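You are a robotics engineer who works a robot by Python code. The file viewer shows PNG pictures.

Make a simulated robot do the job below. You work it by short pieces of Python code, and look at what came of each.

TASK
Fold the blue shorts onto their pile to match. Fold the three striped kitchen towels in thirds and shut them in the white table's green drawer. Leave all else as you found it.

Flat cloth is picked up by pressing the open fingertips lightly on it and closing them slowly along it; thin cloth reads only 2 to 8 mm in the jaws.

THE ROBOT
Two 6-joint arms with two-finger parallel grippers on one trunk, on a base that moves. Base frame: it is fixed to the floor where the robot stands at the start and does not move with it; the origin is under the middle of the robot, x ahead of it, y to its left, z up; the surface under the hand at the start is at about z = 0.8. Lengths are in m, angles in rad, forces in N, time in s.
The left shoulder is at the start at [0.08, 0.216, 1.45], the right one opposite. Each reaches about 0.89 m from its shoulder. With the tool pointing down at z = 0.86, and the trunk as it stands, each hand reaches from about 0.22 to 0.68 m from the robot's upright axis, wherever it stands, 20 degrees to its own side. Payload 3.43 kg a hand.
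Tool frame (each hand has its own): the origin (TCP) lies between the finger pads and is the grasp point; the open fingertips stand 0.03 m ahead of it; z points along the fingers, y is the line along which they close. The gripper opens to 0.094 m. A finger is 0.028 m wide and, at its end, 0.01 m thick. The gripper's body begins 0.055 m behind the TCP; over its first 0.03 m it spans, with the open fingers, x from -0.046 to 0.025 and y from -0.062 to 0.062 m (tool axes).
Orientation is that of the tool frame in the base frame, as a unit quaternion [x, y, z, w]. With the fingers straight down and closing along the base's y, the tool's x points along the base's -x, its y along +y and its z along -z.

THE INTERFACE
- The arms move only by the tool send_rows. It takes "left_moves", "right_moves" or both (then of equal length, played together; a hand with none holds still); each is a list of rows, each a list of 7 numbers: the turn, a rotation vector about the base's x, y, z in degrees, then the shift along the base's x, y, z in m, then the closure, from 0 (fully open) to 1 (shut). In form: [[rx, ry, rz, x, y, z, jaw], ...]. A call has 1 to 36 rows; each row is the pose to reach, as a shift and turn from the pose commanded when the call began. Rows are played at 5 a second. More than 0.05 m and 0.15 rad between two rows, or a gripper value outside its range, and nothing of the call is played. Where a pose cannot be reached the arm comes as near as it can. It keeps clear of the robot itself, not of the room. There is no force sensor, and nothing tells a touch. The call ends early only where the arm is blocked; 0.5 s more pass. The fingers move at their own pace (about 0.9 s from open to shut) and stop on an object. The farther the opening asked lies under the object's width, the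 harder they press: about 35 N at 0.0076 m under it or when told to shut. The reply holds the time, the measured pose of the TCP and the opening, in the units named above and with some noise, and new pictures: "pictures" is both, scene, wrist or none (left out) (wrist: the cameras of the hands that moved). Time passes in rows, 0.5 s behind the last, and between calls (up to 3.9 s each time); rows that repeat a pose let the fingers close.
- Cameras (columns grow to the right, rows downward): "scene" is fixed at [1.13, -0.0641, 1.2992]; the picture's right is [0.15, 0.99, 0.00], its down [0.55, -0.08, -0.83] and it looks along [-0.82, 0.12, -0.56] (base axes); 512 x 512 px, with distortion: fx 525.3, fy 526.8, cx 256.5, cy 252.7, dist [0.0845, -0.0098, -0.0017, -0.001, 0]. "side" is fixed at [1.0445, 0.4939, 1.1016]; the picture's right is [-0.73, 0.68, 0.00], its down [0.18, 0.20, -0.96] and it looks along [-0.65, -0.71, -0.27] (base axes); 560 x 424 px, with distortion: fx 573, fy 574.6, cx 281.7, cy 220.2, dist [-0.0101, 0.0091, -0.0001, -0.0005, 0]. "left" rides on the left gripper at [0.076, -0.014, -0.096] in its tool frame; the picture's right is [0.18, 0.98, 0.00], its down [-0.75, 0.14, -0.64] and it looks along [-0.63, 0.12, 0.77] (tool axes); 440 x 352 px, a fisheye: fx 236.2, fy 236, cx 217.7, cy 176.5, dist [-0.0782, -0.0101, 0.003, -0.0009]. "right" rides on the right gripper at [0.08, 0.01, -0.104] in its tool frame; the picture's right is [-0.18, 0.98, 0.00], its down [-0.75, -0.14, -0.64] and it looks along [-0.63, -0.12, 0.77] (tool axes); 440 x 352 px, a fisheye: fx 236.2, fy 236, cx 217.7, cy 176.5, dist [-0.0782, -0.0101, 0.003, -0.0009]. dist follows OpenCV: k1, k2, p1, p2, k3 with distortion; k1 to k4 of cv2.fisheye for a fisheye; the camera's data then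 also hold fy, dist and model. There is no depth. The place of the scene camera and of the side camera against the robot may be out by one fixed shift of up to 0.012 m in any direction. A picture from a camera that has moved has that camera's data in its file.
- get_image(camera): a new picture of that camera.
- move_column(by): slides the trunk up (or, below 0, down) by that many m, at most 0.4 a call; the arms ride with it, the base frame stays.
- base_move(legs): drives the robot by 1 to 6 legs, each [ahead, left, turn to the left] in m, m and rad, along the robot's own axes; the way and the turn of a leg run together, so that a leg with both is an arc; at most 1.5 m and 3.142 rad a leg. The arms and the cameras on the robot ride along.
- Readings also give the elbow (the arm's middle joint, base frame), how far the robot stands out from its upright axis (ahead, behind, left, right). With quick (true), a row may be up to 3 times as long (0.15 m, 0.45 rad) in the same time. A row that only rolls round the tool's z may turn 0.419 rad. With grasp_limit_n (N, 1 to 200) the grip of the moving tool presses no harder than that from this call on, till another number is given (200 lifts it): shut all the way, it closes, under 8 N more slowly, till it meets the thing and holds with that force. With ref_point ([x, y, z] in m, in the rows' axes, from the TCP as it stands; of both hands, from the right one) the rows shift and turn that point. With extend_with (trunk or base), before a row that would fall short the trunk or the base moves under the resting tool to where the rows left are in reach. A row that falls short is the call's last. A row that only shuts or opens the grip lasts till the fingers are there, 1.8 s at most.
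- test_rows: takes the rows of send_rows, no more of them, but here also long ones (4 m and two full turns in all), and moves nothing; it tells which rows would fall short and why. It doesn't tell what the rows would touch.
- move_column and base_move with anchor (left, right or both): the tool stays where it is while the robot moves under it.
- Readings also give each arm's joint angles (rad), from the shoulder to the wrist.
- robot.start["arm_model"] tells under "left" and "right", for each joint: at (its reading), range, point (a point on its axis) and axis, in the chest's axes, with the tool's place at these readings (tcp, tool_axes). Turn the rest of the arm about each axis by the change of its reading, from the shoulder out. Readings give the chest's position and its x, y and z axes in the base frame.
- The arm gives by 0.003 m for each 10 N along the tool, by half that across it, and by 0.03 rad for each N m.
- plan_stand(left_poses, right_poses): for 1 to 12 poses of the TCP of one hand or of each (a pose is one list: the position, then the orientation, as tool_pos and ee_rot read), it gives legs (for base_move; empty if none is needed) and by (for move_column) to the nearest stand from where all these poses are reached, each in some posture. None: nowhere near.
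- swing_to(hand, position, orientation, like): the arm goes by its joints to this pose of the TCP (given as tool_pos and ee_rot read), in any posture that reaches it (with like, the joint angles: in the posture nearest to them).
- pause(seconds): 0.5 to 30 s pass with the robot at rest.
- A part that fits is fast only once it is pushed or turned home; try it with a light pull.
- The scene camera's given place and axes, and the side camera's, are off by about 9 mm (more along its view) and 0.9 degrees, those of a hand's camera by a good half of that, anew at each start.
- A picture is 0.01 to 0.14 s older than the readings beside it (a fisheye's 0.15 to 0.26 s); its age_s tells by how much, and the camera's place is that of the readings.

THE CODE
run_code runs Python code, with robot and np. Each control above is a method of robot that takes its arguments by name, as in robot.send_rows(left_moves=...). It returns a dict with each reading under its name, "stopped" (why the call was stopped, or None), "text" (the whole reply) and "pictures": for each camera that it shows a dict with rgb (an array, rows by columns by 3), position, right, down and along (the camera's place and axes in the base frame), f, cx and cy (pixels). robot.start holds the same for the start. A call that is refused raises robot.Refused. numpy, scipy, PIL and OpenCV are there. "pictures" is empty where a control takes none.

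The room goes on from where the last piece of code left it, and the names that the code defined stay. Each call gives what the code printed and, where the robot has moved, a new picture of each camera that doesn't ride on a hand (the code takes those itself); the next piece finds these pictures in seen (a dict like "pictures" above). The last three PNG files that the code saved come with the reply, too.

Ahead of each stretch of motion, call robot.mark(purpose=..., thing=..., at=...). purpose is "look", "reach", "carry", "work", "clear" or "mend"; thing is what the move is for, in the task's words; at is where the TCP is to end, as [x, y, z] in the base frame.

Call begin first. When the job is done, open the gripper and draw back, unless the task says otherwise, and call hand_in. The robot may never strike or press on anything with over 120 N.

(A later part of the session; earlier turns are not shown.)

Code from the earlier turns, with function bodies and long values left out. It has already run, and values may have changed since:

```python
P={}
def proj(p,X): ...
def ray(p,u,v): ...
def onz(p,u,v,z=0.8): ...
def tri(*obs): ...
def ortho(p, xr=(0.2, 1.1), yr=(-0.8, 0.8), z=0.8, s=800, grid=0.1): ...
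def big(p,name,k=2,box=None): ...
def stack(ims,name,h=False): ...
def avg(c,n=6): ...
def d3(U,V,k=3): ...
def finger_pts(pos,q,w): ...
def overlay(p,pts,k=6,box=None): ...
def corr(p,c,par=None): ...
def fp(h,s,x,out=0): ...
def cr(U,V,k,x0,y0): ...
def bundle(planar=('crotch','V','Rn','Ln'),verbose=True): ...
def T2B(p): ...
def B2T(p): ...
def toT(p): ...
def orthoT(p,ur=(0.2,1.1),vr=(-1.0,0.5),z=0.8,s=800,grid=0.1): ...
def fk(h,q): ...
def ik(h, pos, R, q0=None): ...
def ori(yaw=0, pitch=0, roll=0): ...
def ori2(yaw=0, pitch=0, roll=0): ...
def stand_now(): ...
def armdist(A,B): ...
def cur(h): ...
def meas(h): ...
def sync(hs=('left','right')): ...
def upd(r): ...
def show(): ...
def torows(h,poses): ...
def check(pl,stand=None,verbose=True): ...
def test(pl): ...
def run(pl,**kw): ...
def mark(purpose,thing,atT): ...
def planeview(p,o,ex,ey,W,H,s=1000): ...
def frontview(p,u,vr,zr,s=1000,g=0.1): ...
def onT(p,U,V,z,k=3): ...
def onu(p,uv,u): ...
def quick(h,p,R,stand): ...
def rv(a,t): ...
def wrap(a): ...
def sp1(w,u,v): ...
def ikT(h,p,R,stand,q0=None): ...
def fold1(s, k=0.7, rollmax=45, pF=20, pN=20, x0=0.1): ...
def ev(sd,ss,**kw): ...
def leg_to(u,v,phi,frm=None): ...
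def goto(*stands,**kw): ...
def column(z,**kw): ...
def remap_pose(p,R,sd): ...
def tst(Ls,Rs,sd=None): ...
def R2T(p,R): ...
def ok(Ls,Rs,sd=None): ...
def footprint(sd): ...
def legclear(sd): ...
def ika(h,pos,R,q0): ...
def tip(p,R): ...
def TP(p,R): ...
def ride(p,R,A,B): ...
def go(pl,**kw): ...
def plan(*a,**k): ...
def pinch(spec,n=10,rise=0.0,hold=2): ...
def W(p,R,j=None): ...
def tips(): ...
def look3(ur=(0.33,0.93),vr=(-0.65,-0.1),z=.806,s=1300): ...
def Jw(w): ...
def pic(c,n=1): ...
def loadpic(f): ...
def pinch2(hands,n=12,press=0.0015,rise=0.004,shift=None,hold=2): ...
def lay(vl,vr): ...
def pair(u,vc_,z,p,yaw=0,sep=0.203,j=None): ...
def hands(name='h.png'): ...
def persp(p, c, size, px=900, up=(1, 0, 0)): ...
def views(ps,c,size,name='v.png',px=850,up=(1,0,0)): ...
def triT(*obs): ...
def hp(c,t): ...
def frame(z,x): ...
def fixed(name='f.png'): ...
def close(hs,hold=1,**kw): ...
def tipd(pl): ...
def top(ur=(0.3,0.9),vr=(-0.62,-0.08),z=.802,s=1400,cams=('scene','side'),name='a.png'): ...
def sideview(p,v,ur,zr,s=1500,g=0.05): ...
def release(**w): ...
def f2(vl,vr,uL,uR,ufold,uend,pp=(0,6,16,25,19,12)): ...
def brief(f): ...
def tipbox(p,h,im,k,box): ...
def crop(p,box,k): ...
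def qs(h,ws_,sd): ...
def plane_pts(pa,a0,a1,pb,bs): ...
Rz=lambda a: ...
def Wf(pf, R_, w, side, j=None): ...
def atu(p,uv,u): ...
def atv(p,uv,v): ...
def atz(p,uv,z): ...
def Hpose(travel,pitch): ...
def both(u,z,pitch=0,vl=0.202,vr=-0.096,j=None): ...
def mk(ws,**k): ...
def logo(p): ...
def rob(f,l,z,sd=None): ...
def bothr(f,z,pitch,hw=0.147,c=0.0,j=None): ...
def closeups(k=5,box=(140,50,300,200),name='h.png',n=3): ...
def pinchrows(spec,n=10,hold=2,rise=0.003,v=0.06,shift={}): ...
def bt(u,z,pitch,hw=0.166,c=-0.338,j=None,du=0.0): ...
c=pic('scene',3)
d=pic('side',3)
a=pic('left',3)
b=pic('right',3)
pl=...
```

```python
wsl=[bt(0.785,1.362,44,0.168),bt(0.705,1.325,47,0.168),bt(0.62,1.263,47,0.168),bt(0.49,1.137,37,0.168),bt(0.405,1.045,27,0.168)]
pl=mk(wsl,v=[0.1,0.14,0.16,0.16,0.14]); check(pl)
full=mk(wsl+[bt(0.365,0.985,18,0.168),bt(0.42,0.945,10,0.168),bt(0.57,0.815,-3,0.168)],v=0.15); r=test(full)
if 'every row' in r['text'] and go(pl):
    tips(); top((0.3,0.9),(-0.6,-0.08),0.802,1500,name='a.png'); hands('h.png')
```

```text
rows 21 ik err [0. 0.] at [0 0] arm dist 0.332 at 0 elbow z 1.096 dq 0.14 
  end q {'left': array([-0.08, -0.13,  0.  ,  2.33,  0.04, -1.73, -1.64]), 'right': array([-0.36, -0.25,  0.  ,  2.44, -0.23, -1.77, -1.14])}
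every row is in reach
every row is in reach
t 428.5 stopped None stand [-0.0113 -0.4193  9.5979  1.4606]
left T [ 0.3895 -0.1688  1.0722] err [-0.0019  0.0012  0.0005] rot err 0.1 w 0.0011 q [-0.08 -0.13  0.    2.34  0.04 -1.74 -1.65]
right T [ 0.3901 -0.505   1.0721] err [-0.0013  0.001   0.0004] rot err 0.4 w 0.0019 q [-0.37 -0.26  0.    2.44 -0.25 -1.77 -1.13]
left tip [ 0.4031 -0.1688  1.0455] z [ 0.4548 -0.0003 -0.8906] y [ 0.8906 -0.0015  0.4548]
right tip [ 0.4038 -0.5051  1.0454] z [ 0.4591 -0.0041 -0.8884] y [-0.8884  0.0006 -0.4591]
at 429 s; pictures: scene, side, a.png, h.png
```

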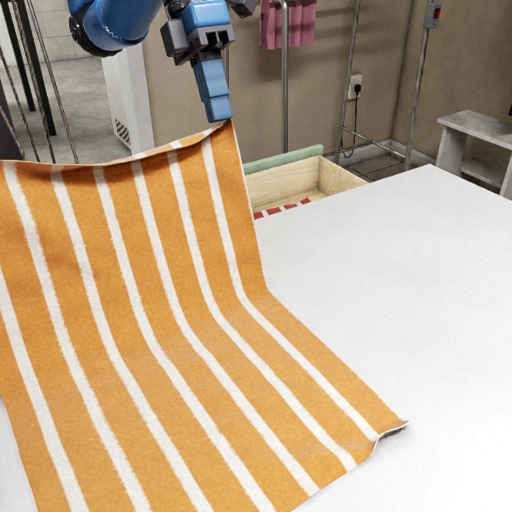

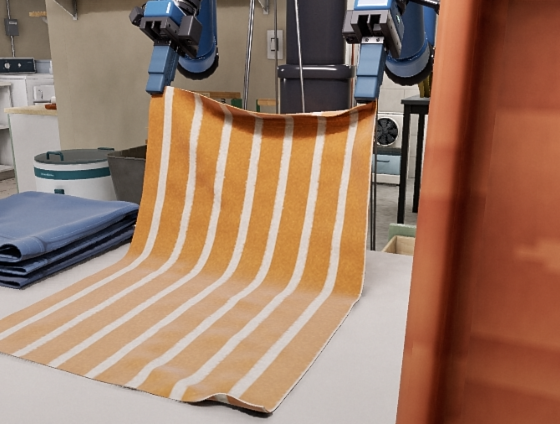

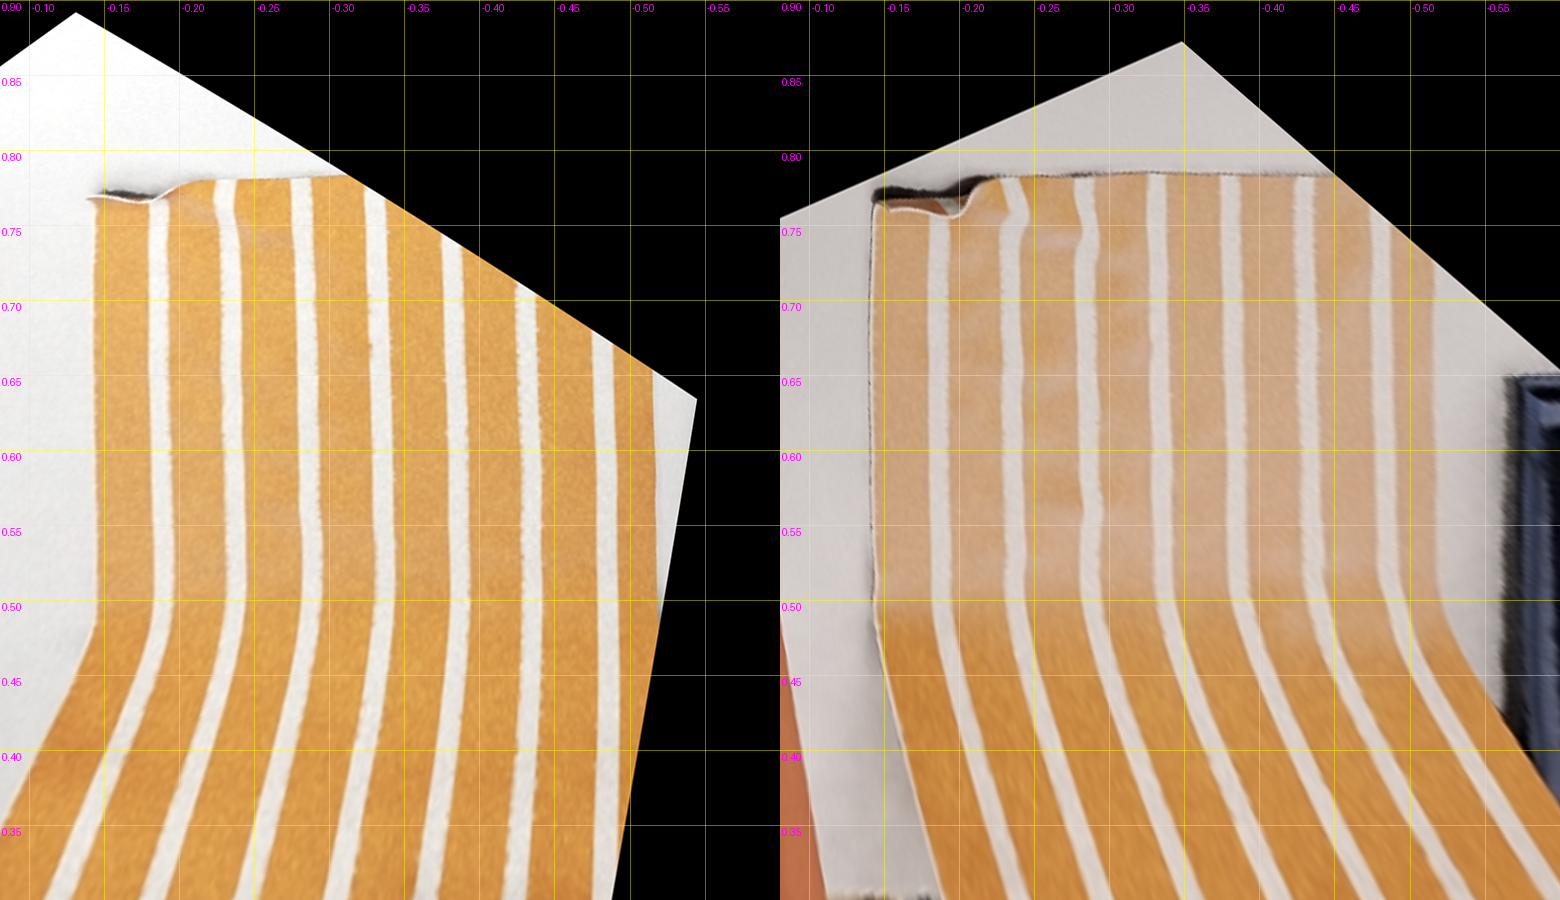

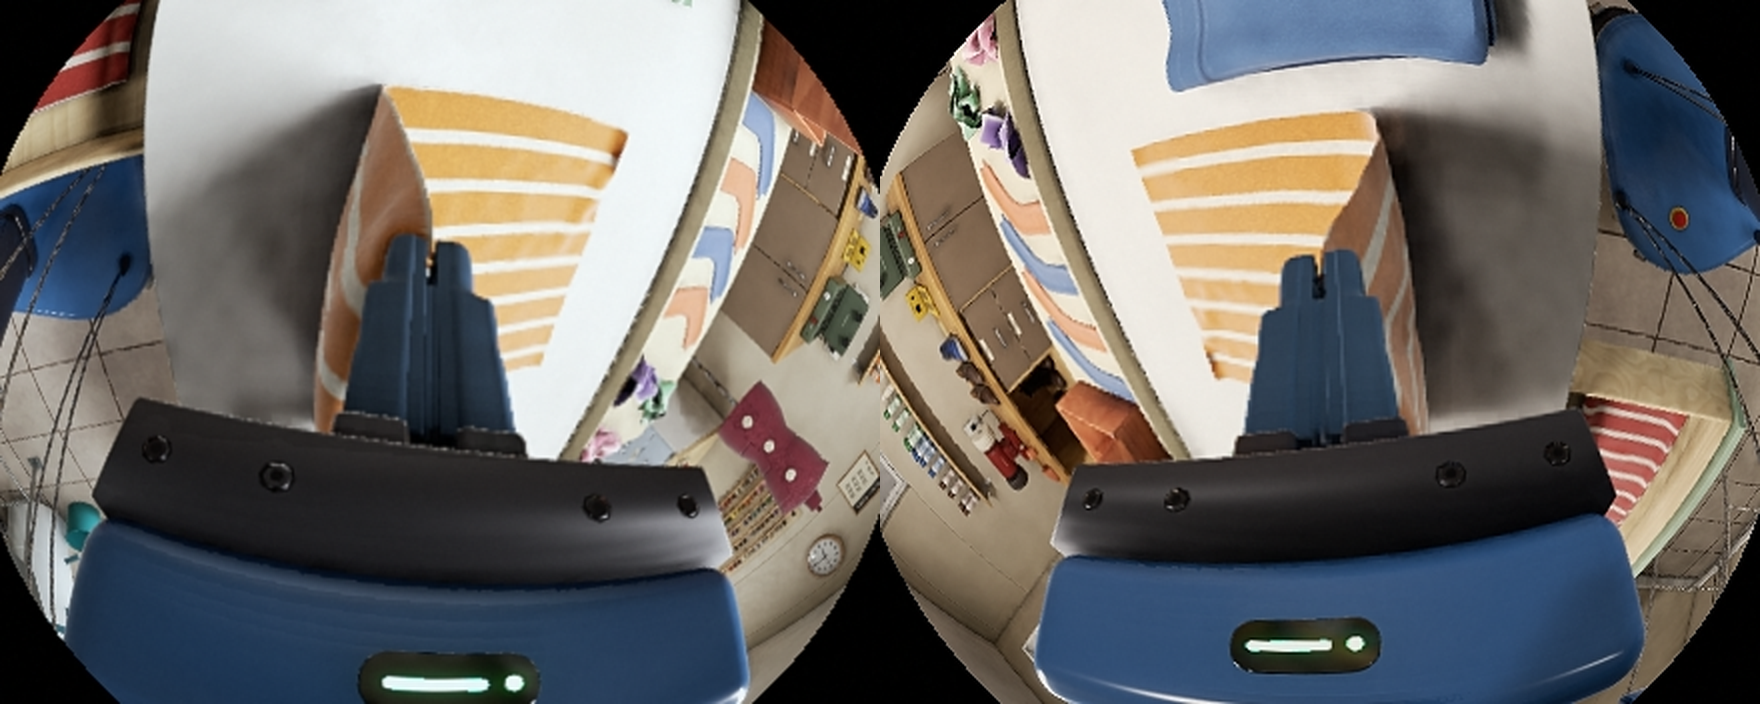

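```python
c0=-0.332
pl=mk([bt(0.382,0.99,19,0.172,c0),bt(0.44,0.962,12,0.174,c0),bt(0.53,0.895,6,0.175,c0),bt(0.575,0.84,5,0.175,c0),bt(0.593,0.810,5,0.175,c0)],v=[0.12,0.12,0.12,0.1,0.08]); check(pl)
if go(pl):
    tips(); top((0.3,0.9),(-0.6,-0.08),0.804,1500,name='a.png'); hands('h.png')
```

```text
rows 19 ik err [0.002 0.   ] at [18  0] arm dist 0.336 at 0 elbow z 1.097 dq 0.18 
  end q {'left': array([-0.1 ,  0.74,  0.  ,  0.37,  0.01, -1.03, -1.64]), 'right': array([-0.07,  0.41,  0.  ,  0.96, -0.02, -1.29, -1.33])}
every row is in reach
t 433.4 stopped None stand [-0.0113 -0.4193  9.5979  1.4605]
left T [ 0.5879 -0.1566  0.8403] err [-0.0024  0.0004  0.0004] rot err 0.4 w 0.0011 q [-0.1   0.73  0.    0.39  0.01 -1.03 -1.65]
right T [ 0.5888 -0.5058  0.8404] err [-0.0016  0.0012  0.0005] rot err 0.2 w 0.0019 q [-0.07  0.4   0.    0.98 -0.02 -1.29 -1.33]
left tip [ 0.5907 -0.1567  0.8104] z [ 0.092  -0.0016 -0.9958] y [ 0.9958 -0.0038  0.092 ]
right tip [ 0.5915 -0.5058  0.8105] z [ 0.0909  0.0003 -0.9959] y [-0.9959 -0.0005 -0.0909]
at 433 s; pictures: scene, side, a.png, h.png
```

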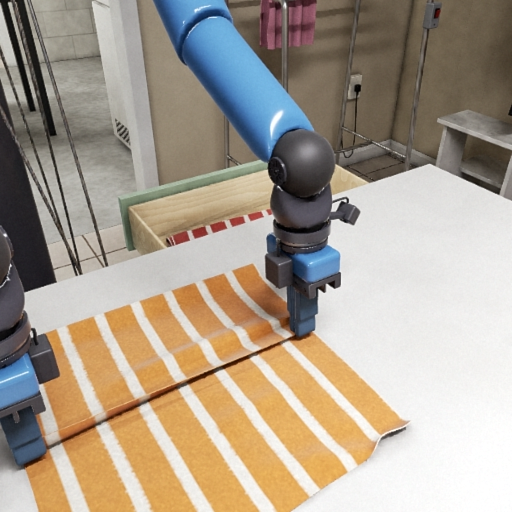

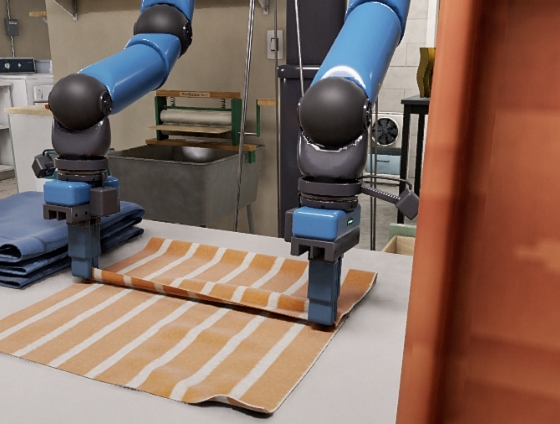

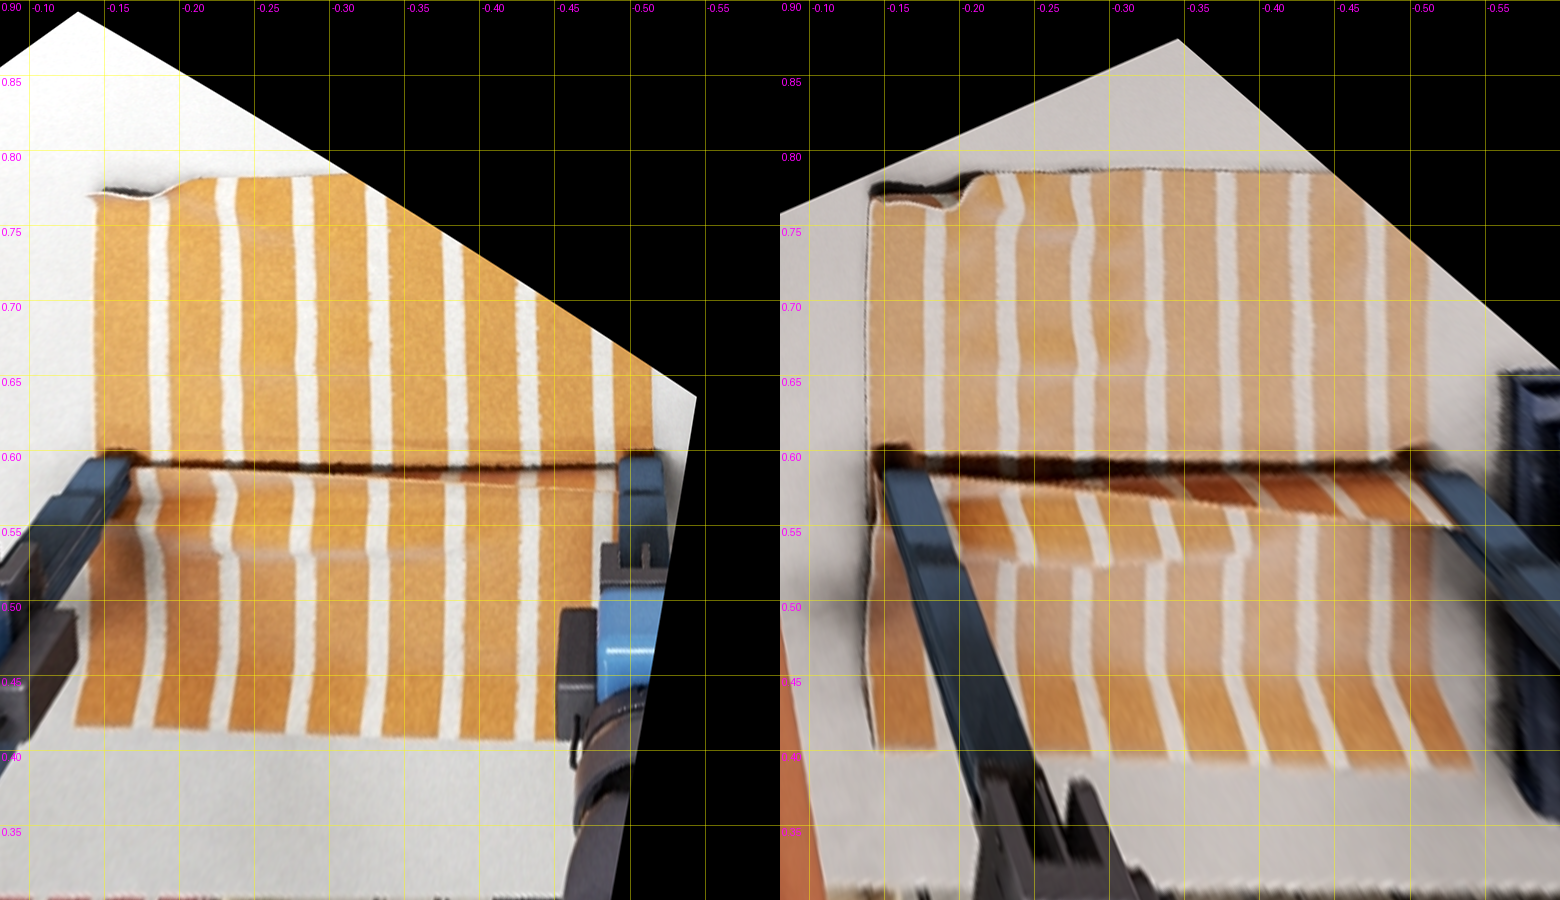

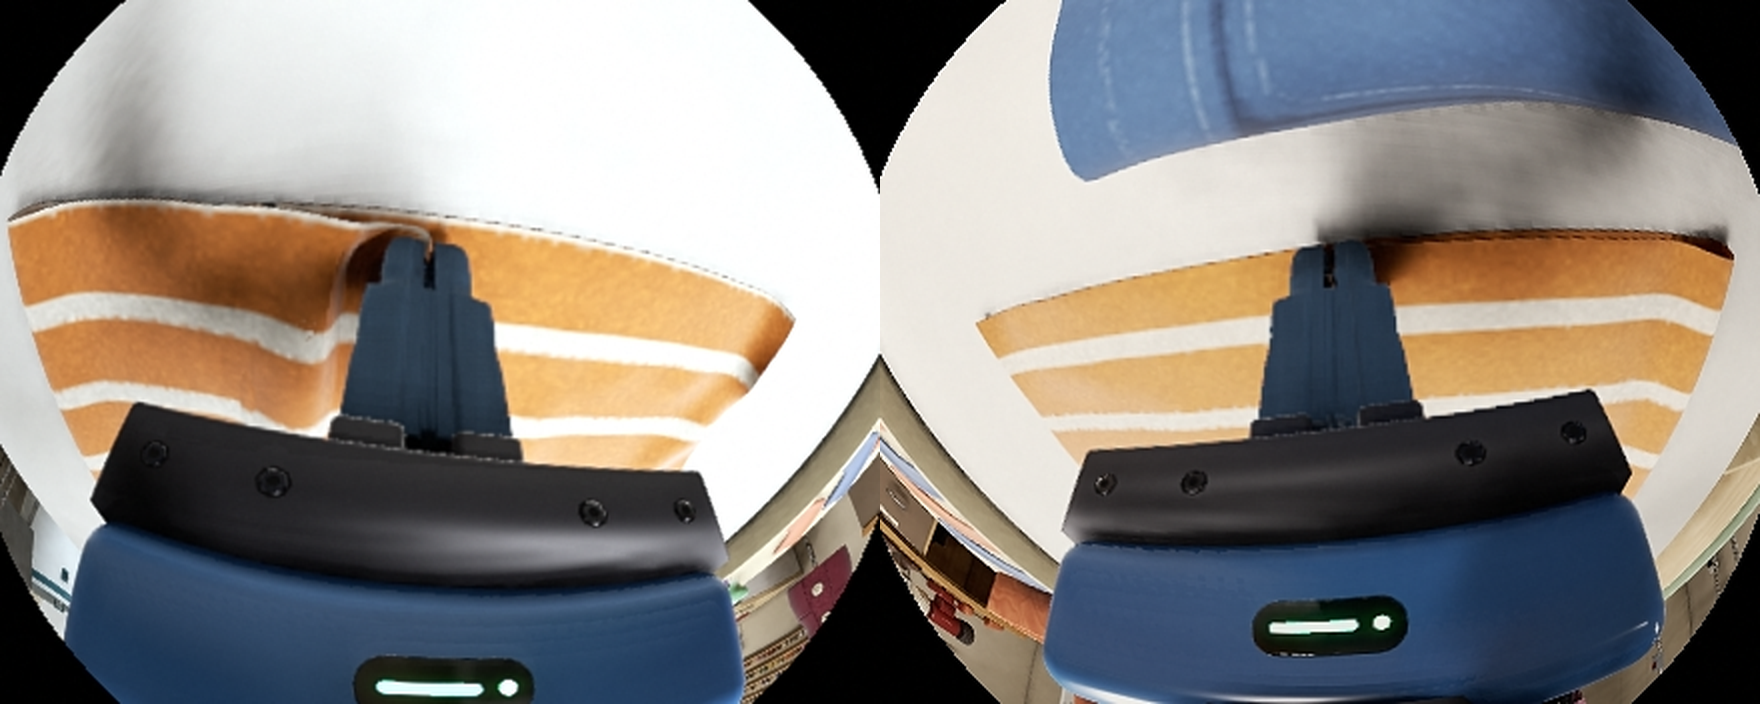

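```python
mark('clear','orange striped towel',[0.60,-0.505,0.90])
if release(left=0.024,right=0.024):
    pl=mk([bt(0.593,0.84,5,0.175,c0),bt(0.60,0.875,8,0.172,c0,j=Jw(0.036))],v=[0.1,0.15])
    if go(pl):
        mark('reach','orange striped towel',[0.765,-0.50,0.83])
        goto((0.125,-0.42,0),anchor='both'); tips()
        top((0.3,0.9),(-0.6,-0.08),0.804,1500,name='a.png'); hands('h.png')
```

```text
t 434.3 stopped None stand [-0.0113 -0.4193  9.5979  1.4606]
left T [ 0.5881 -0.1563  0.8401] err [-0.0023  0.0007  0.0002] rot err 0.3 w 0.0243 q [-0.1   0.74  0.    0.38  0.01 -1.02 -1.65]
right T [ 0.5889 -0.506   0.8406] err [-0.0015  0.001   0.0007] rot err 0.2 w 0.0239 q [-0.07  0.4   0.    0.98 -0.02 -1.29 -1.33]
every row is in reach
t 436.0 stopped None stand [-0.0113 -0.4193  9.5979  1.4605]
left T [ 0.5933 -0.159   0.9046] err [-0.0025  0.001  -0.0001] rot err 0.2 w 0.0361 q [-0.1   0.56  0.    0.93  0.01 -1.35 -1.64]
right T [ 0.5945 -0.503   0.9055] err [-0.0013  0.001   0.0008] rot err 0.1 w 0.0357 q [-0.08  0.35  0.    1.27 -0.04 -1.48 -1.32]
[[0.1358950199115244, -0.012070328403098008, -0.16751458763542076]] None
t 439.4 stopped None stand [ 0.127  -0.4201  0.2587  1.4606]
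left T [ 0.5933 -0.1579  0.9053] err [0. 0. 0.] rot err 0.0 w 0.0361 q [ 0.12  0.02  0.    1.7   0.02 -1.58 -1.7 ]
right T [ 0.5949 -0.5016  0.9056] err [0. 0. 0.] rot err 0.0 w 0.0357 q [-0.35  0.08  0.    1.63 -0.05 -1.58 -1.22]
left tip [ 0.5975 -0.1579  0.8756] z [ 0.1394 -0.0013 -0.9902] y [ 0.9902 -0.0033  0.1394]
right tip [ 0.599  -0.5016  0.8759] z [ 0.1367 -0.0007 -0.9906] y [-0.9906  0.0033 -0.1367]
at 439 s; pictures: scene, side, a.png, h.png
```

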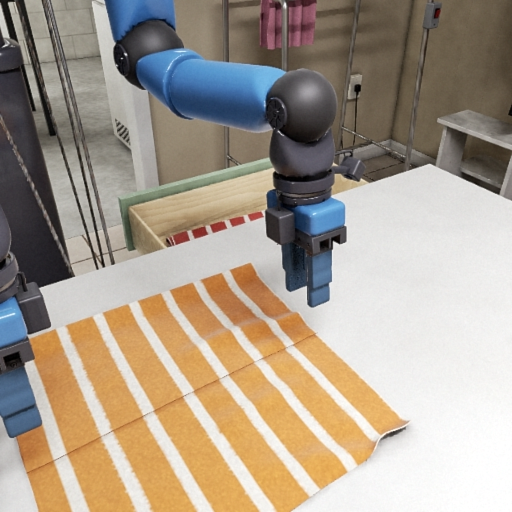

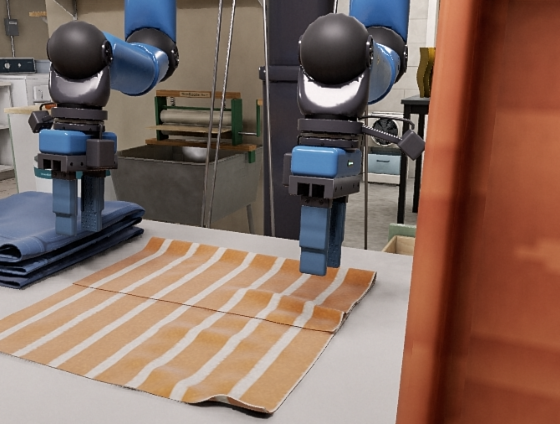

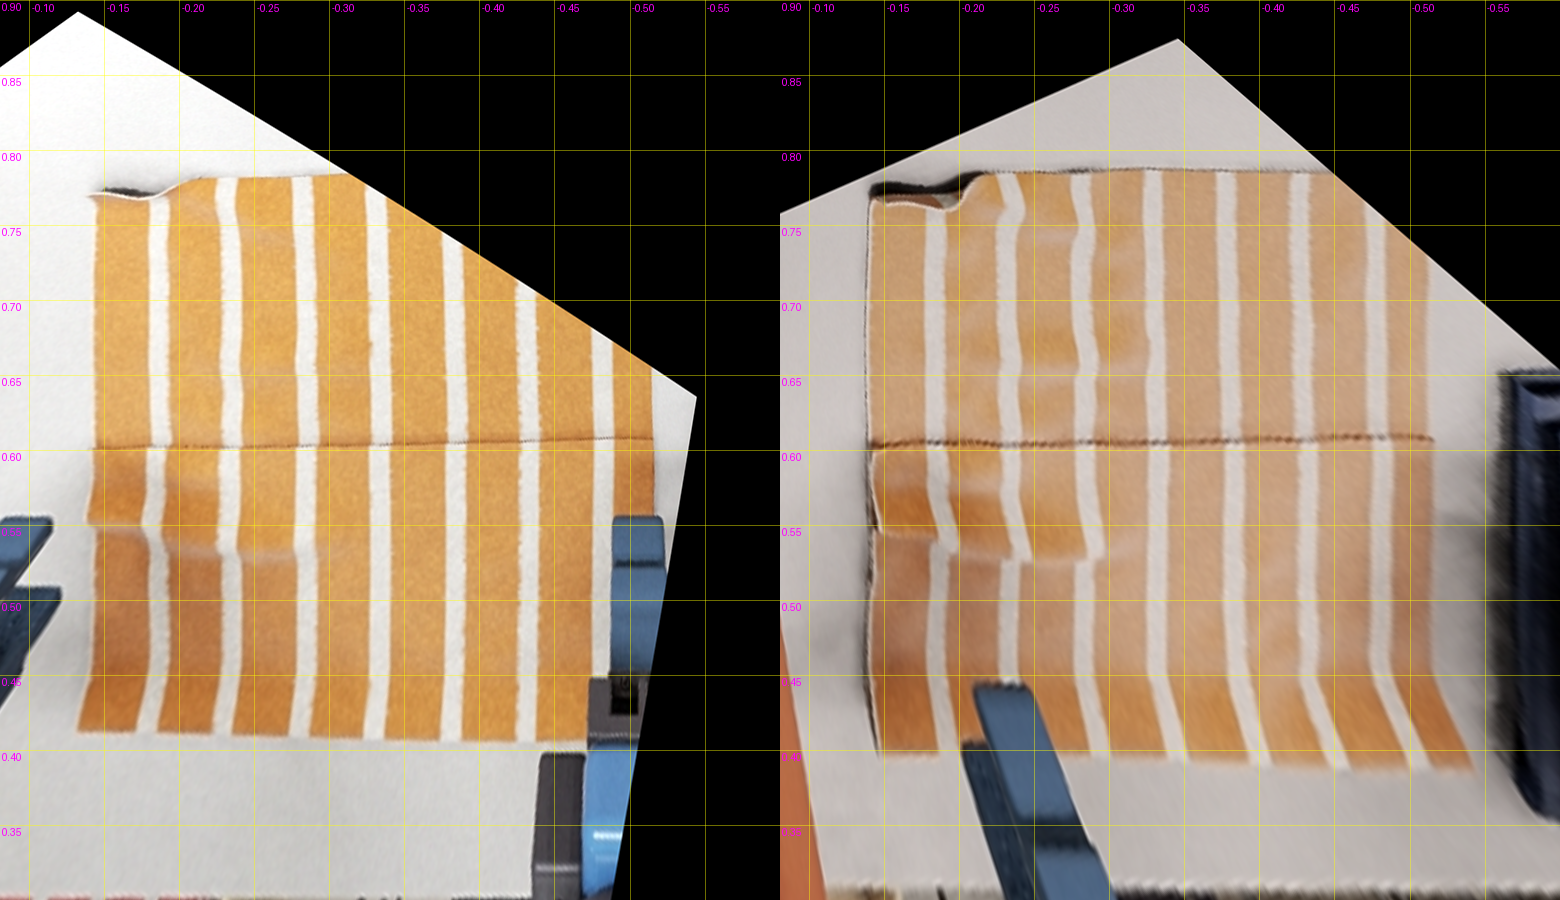

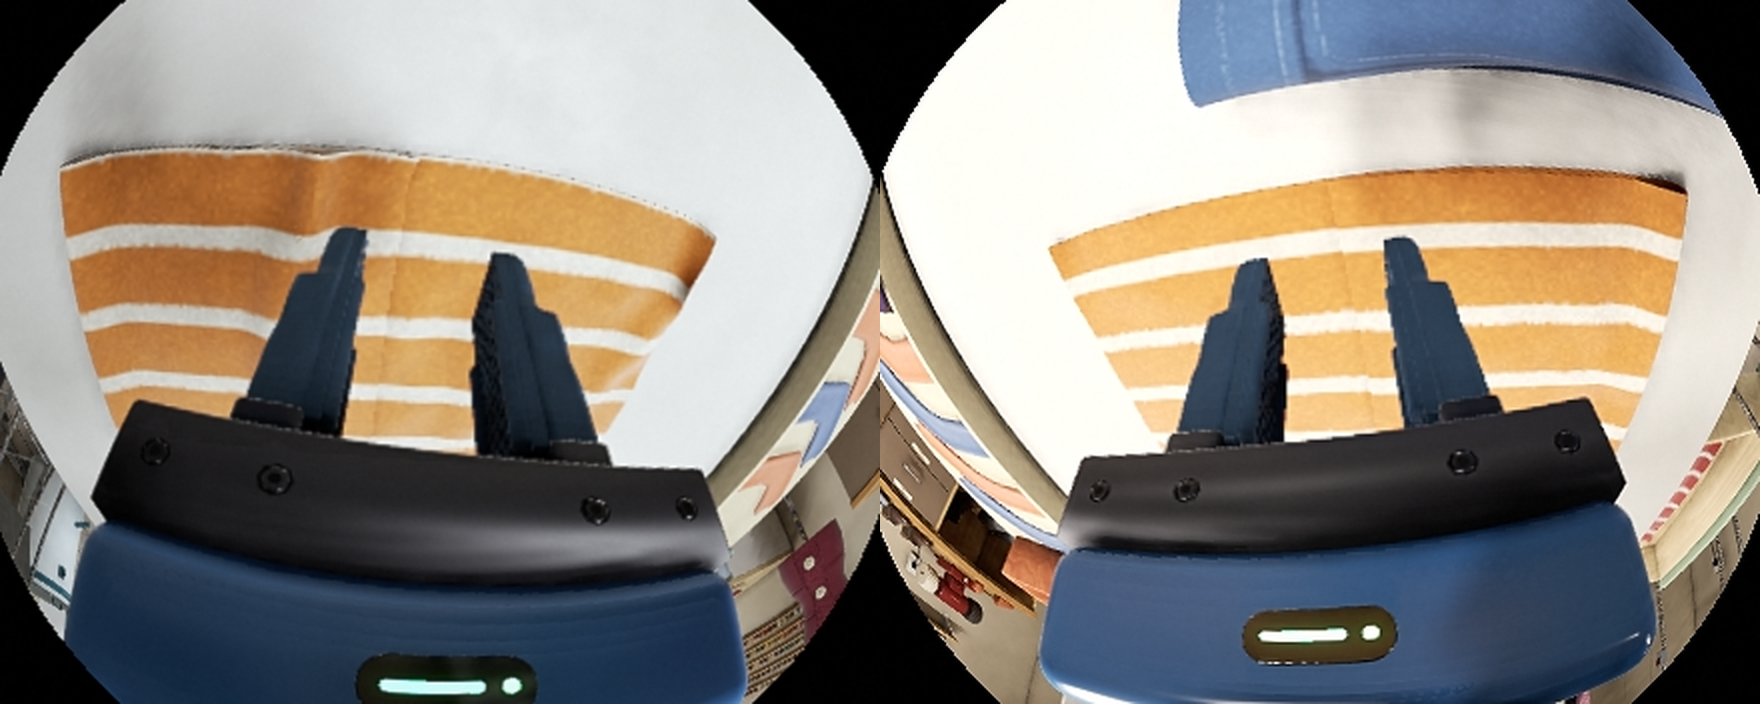

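```python
pl=plan(L=[W([0.765,-0.159,0.912],ori(-90,0))],R=[W([0.772,-0.502,0.905],ori(90,0))],v=0.2)
if go(pl):
    column(1.385); tips(); closeups()
    a=P['left']; b=P['right']
    stack([orthoT(a,(0.70,0.84),(-0.25,-0.11),0.803,5000,0.02),orthoT(b,(0.70,0.84),(-0.56,-0.42),0.802,5000,0.02)],'o.png',True); print(logo(b))
    fixed('f.png')
```

```text
every row is in reach
t 441.3 stopped None stand [ 0.1269 -0.4202  0.2587  1.4606]
left T [ 0.7651 -0.1589  0.9415] err [ 0.0001  0.0001 -0.0005] rot err 0.3 w 0.0361 q [ 0.08  0.65  0.    0.9  -0.   -1.54 -1.65]
right T [ 0.7721 -0.5021  0.9346] err [ 0.0001 -0.0001 -0.0004] rot err 0.2 w 0.0357 q [-0.22  0.74  0.    0.7   0.   -1.44 -1.34]
t 442.8 stopped None stand [ 0.127  -0.4201  0.2587  1.385 ]
left T [ 0.7651 -0.1591  0.8673] err [0. 0. 0.] rot err 0.0 w 0.0361 q [ 0.08  0.64  0.    0.91 -0.   -1.55 -1.65]
right T [ 0.7724 -0.5022  0.8598] err [0. 0. 0.] rot err 0.0 w 0.0357 q [-0.22  0.74  0.    0.7   0.   -1.44 -1.34]
left tip [ 0.765  -0.1591  0.8373] z [-0.0011  0.0017 -1.    ] y [ 1.     -0.0028 -0.0011]
right tip [ 0.7723 -0.5021  0.8298] z [-0.0011  0.0017 -1.    ] y [-1.      0.0028  0.0011]
[(np.float64(249.8), np.float64(312.2), 43), (np.float64(215.4), np.float64(314.6), 215)]
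at 443 s; pictures: scene, side, h.png, o.png, f.png
```

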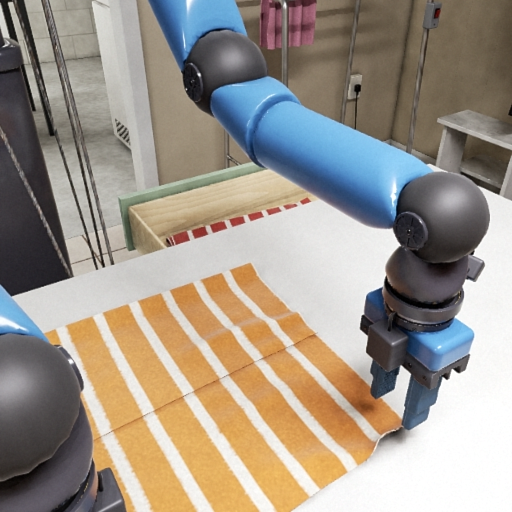

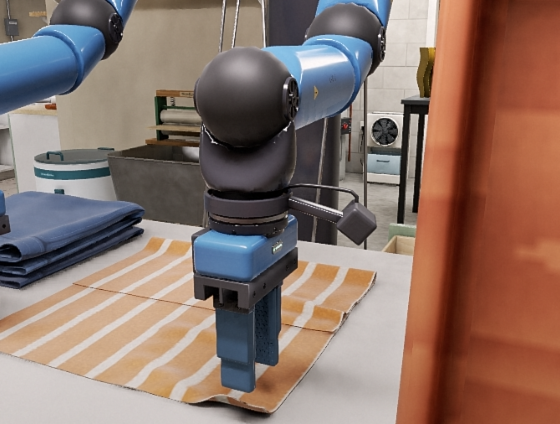

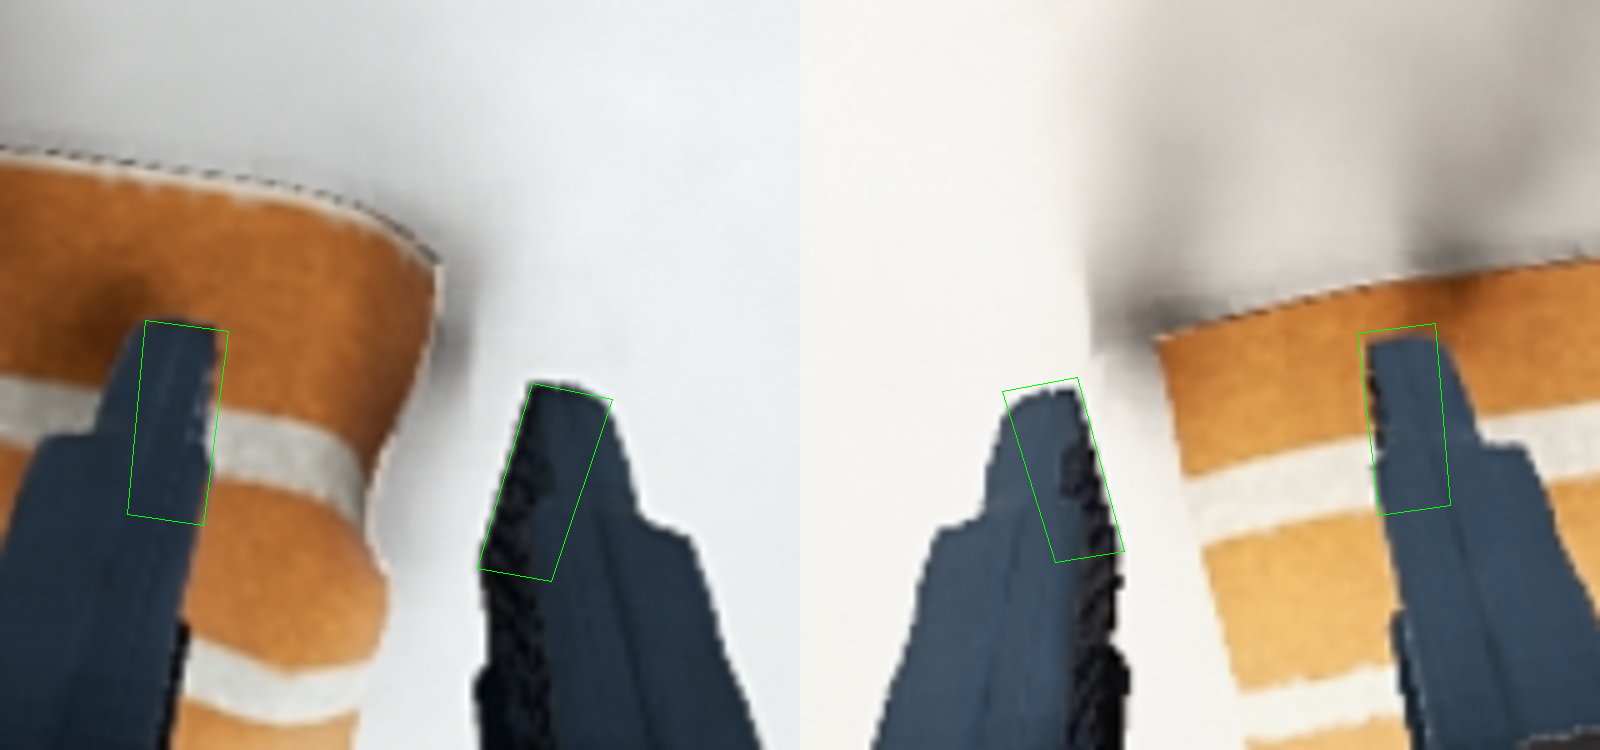

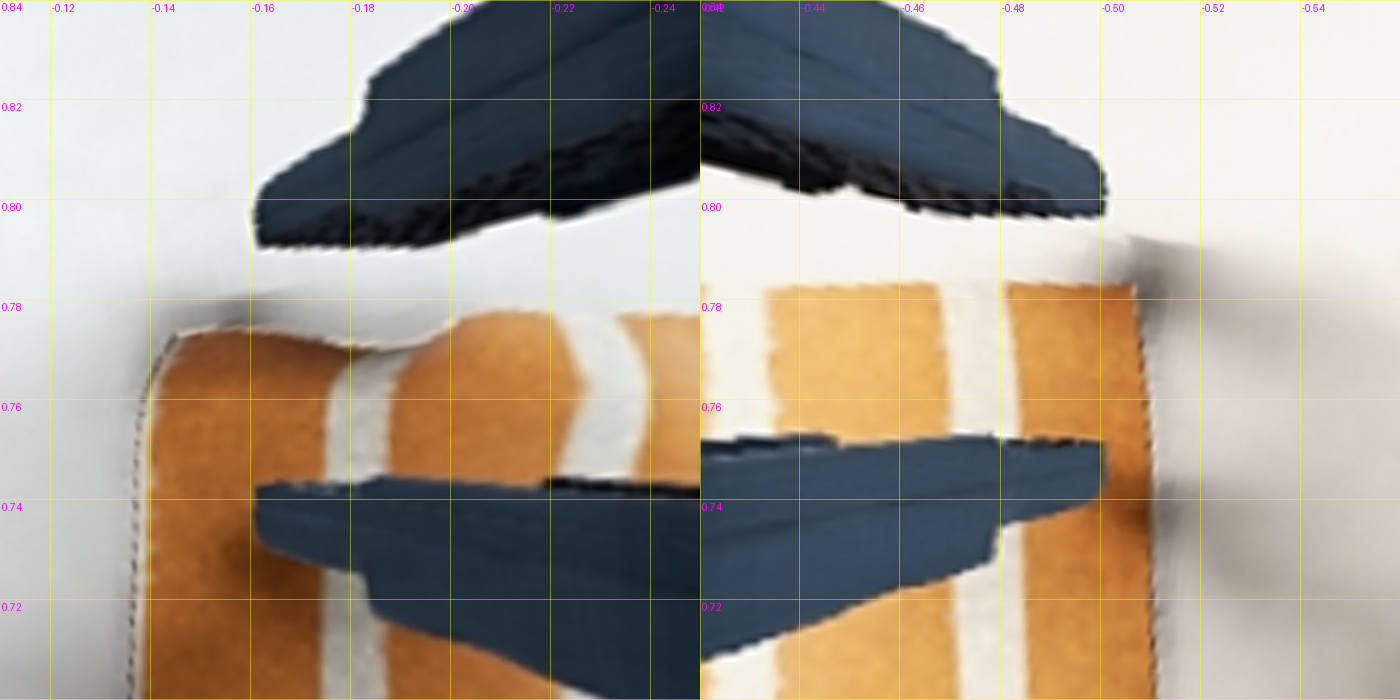

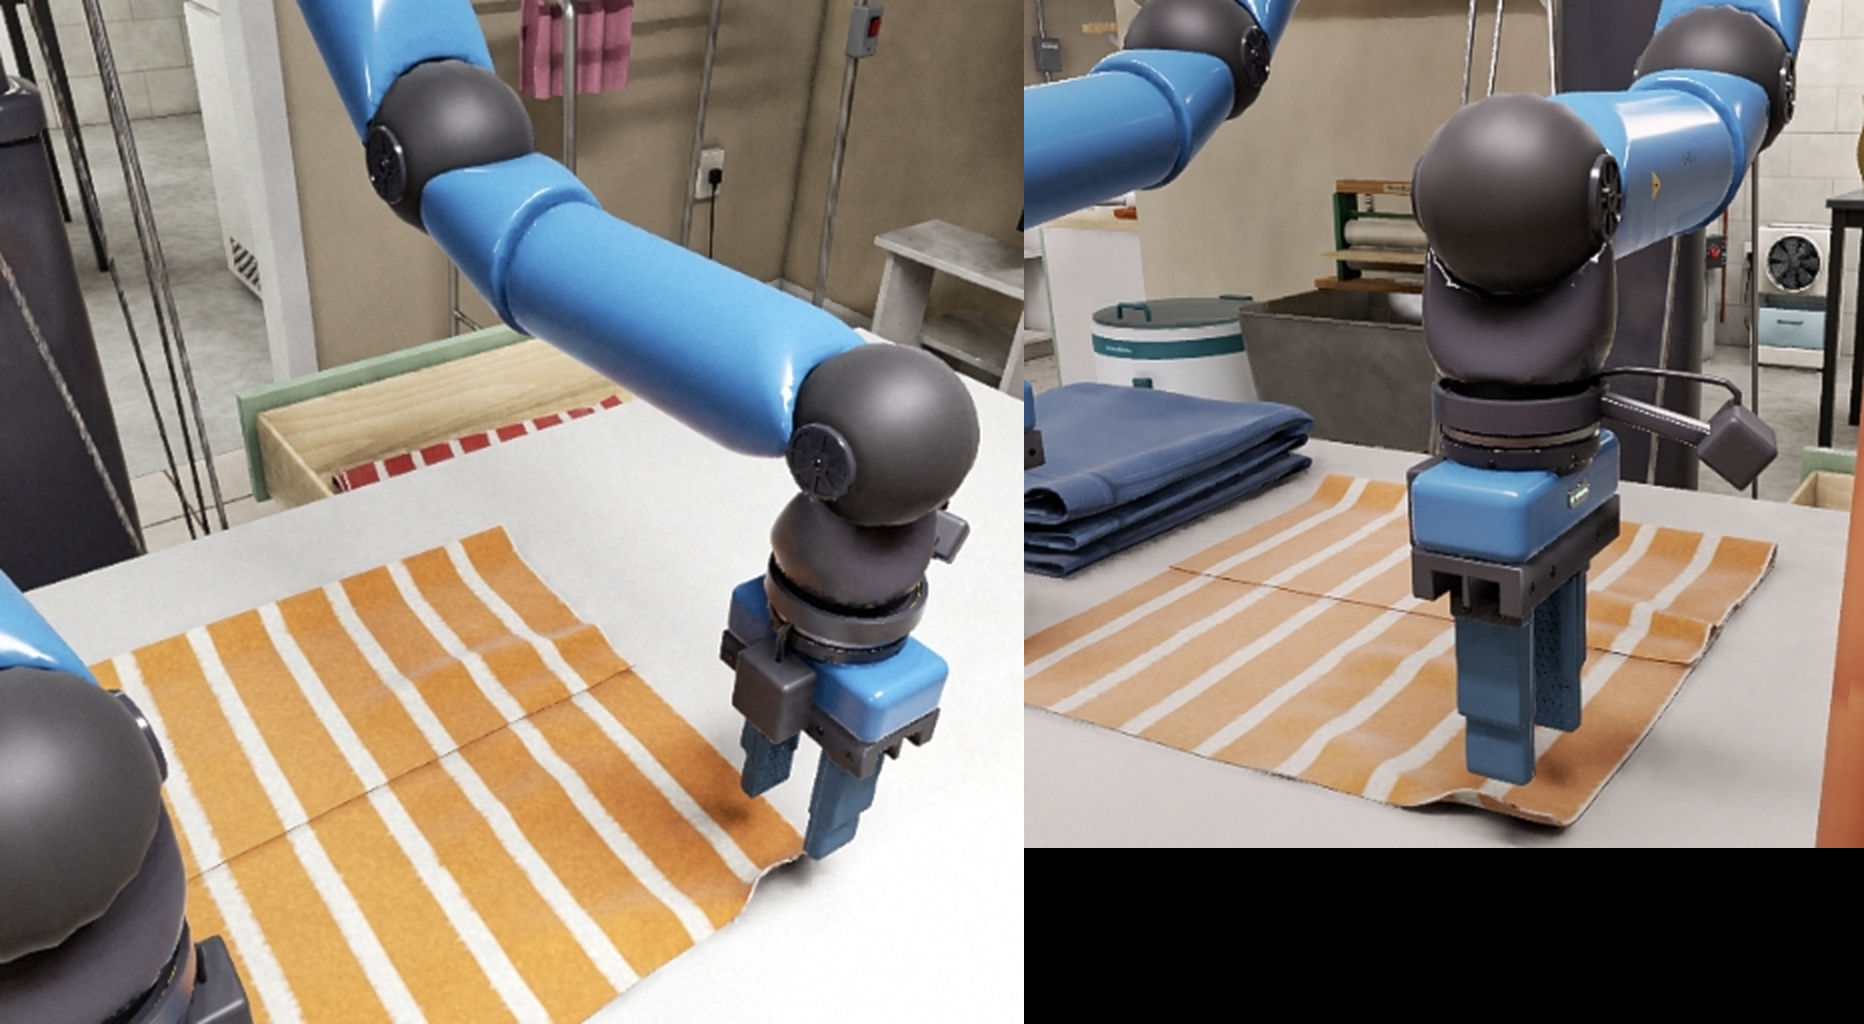

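```python
pl=pinchrows({'left':([0.760,-0.158,0.8000],ori(-90,-1.5)),'right':([0.7675,-0.497,0.7997],ori(90,-1.5))},n=9,shift={'left':[-0.005,0,0],'right':[-0.005,0,0]})
if go(pl): tips(); closeups()
```

```text
every row is in reach
t 453.6 stopped None stand [ 0.1269 -0.4202  0.2587  1.3849]
left T [ 0.7553 -0.1583  0.8322] err [-0.0005 -0.0003 -0.0008] rot err 0.3 w 0.0019 q [ 0.08  0.65  0.    0.77  0.   -1.45 -1.65]
right T [ 0.7633 -0.496   0.8337] err [-0.     0.001  0.001] rot err 0.5 w 0.0019 q [-0.24  0.78  0.    0.55  0.   -1.35 -1.33]
left tip [ 0.7546 -0.1583  0.8022] z [-0.025  -0.0022 -0.9997] y [ 0.9997  0.0044 -0.025 ]
right tip [ 0.7626 -0.4961  0.8037] z [-0.0222 -0.0028 -0.9998] y [-0.9997 -0.0071  0.0222]
at 454 s; pictures: scene, side, h.png
```

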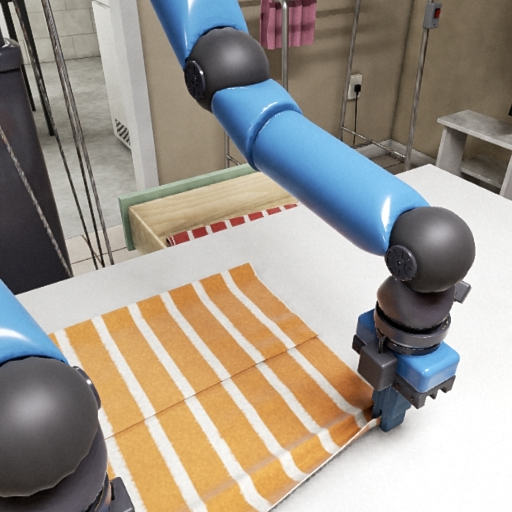

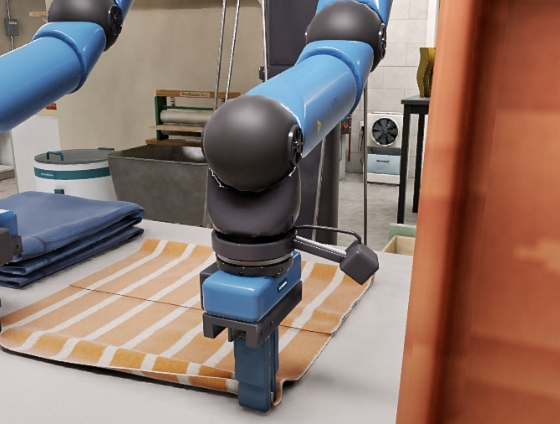

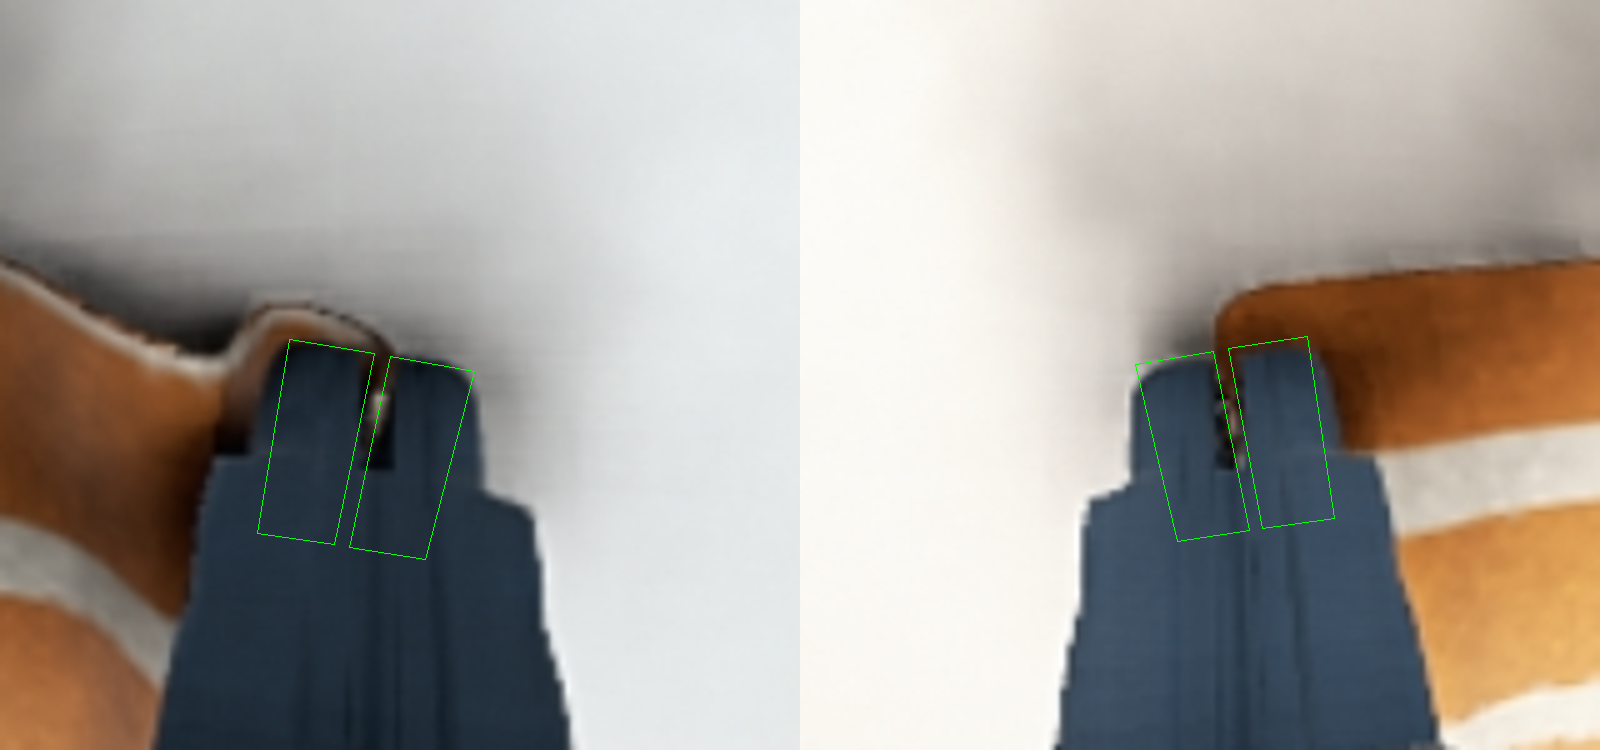

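```python
a=P['left']; b=P['right']
top((0.36,0.82),(-0.56,-0.1),0.804,1800,name='a.png')
stack([orthoT(a,(0.38,0.82),(-0.3,-0.1),0.804,2000,0.02),orthoT(b,(0.38,0.82),(-0.56,-0.36),0.804,2000,0.02)],'o.png',True)
```

```text
at 454 s; pictures: a.png, o.png
```

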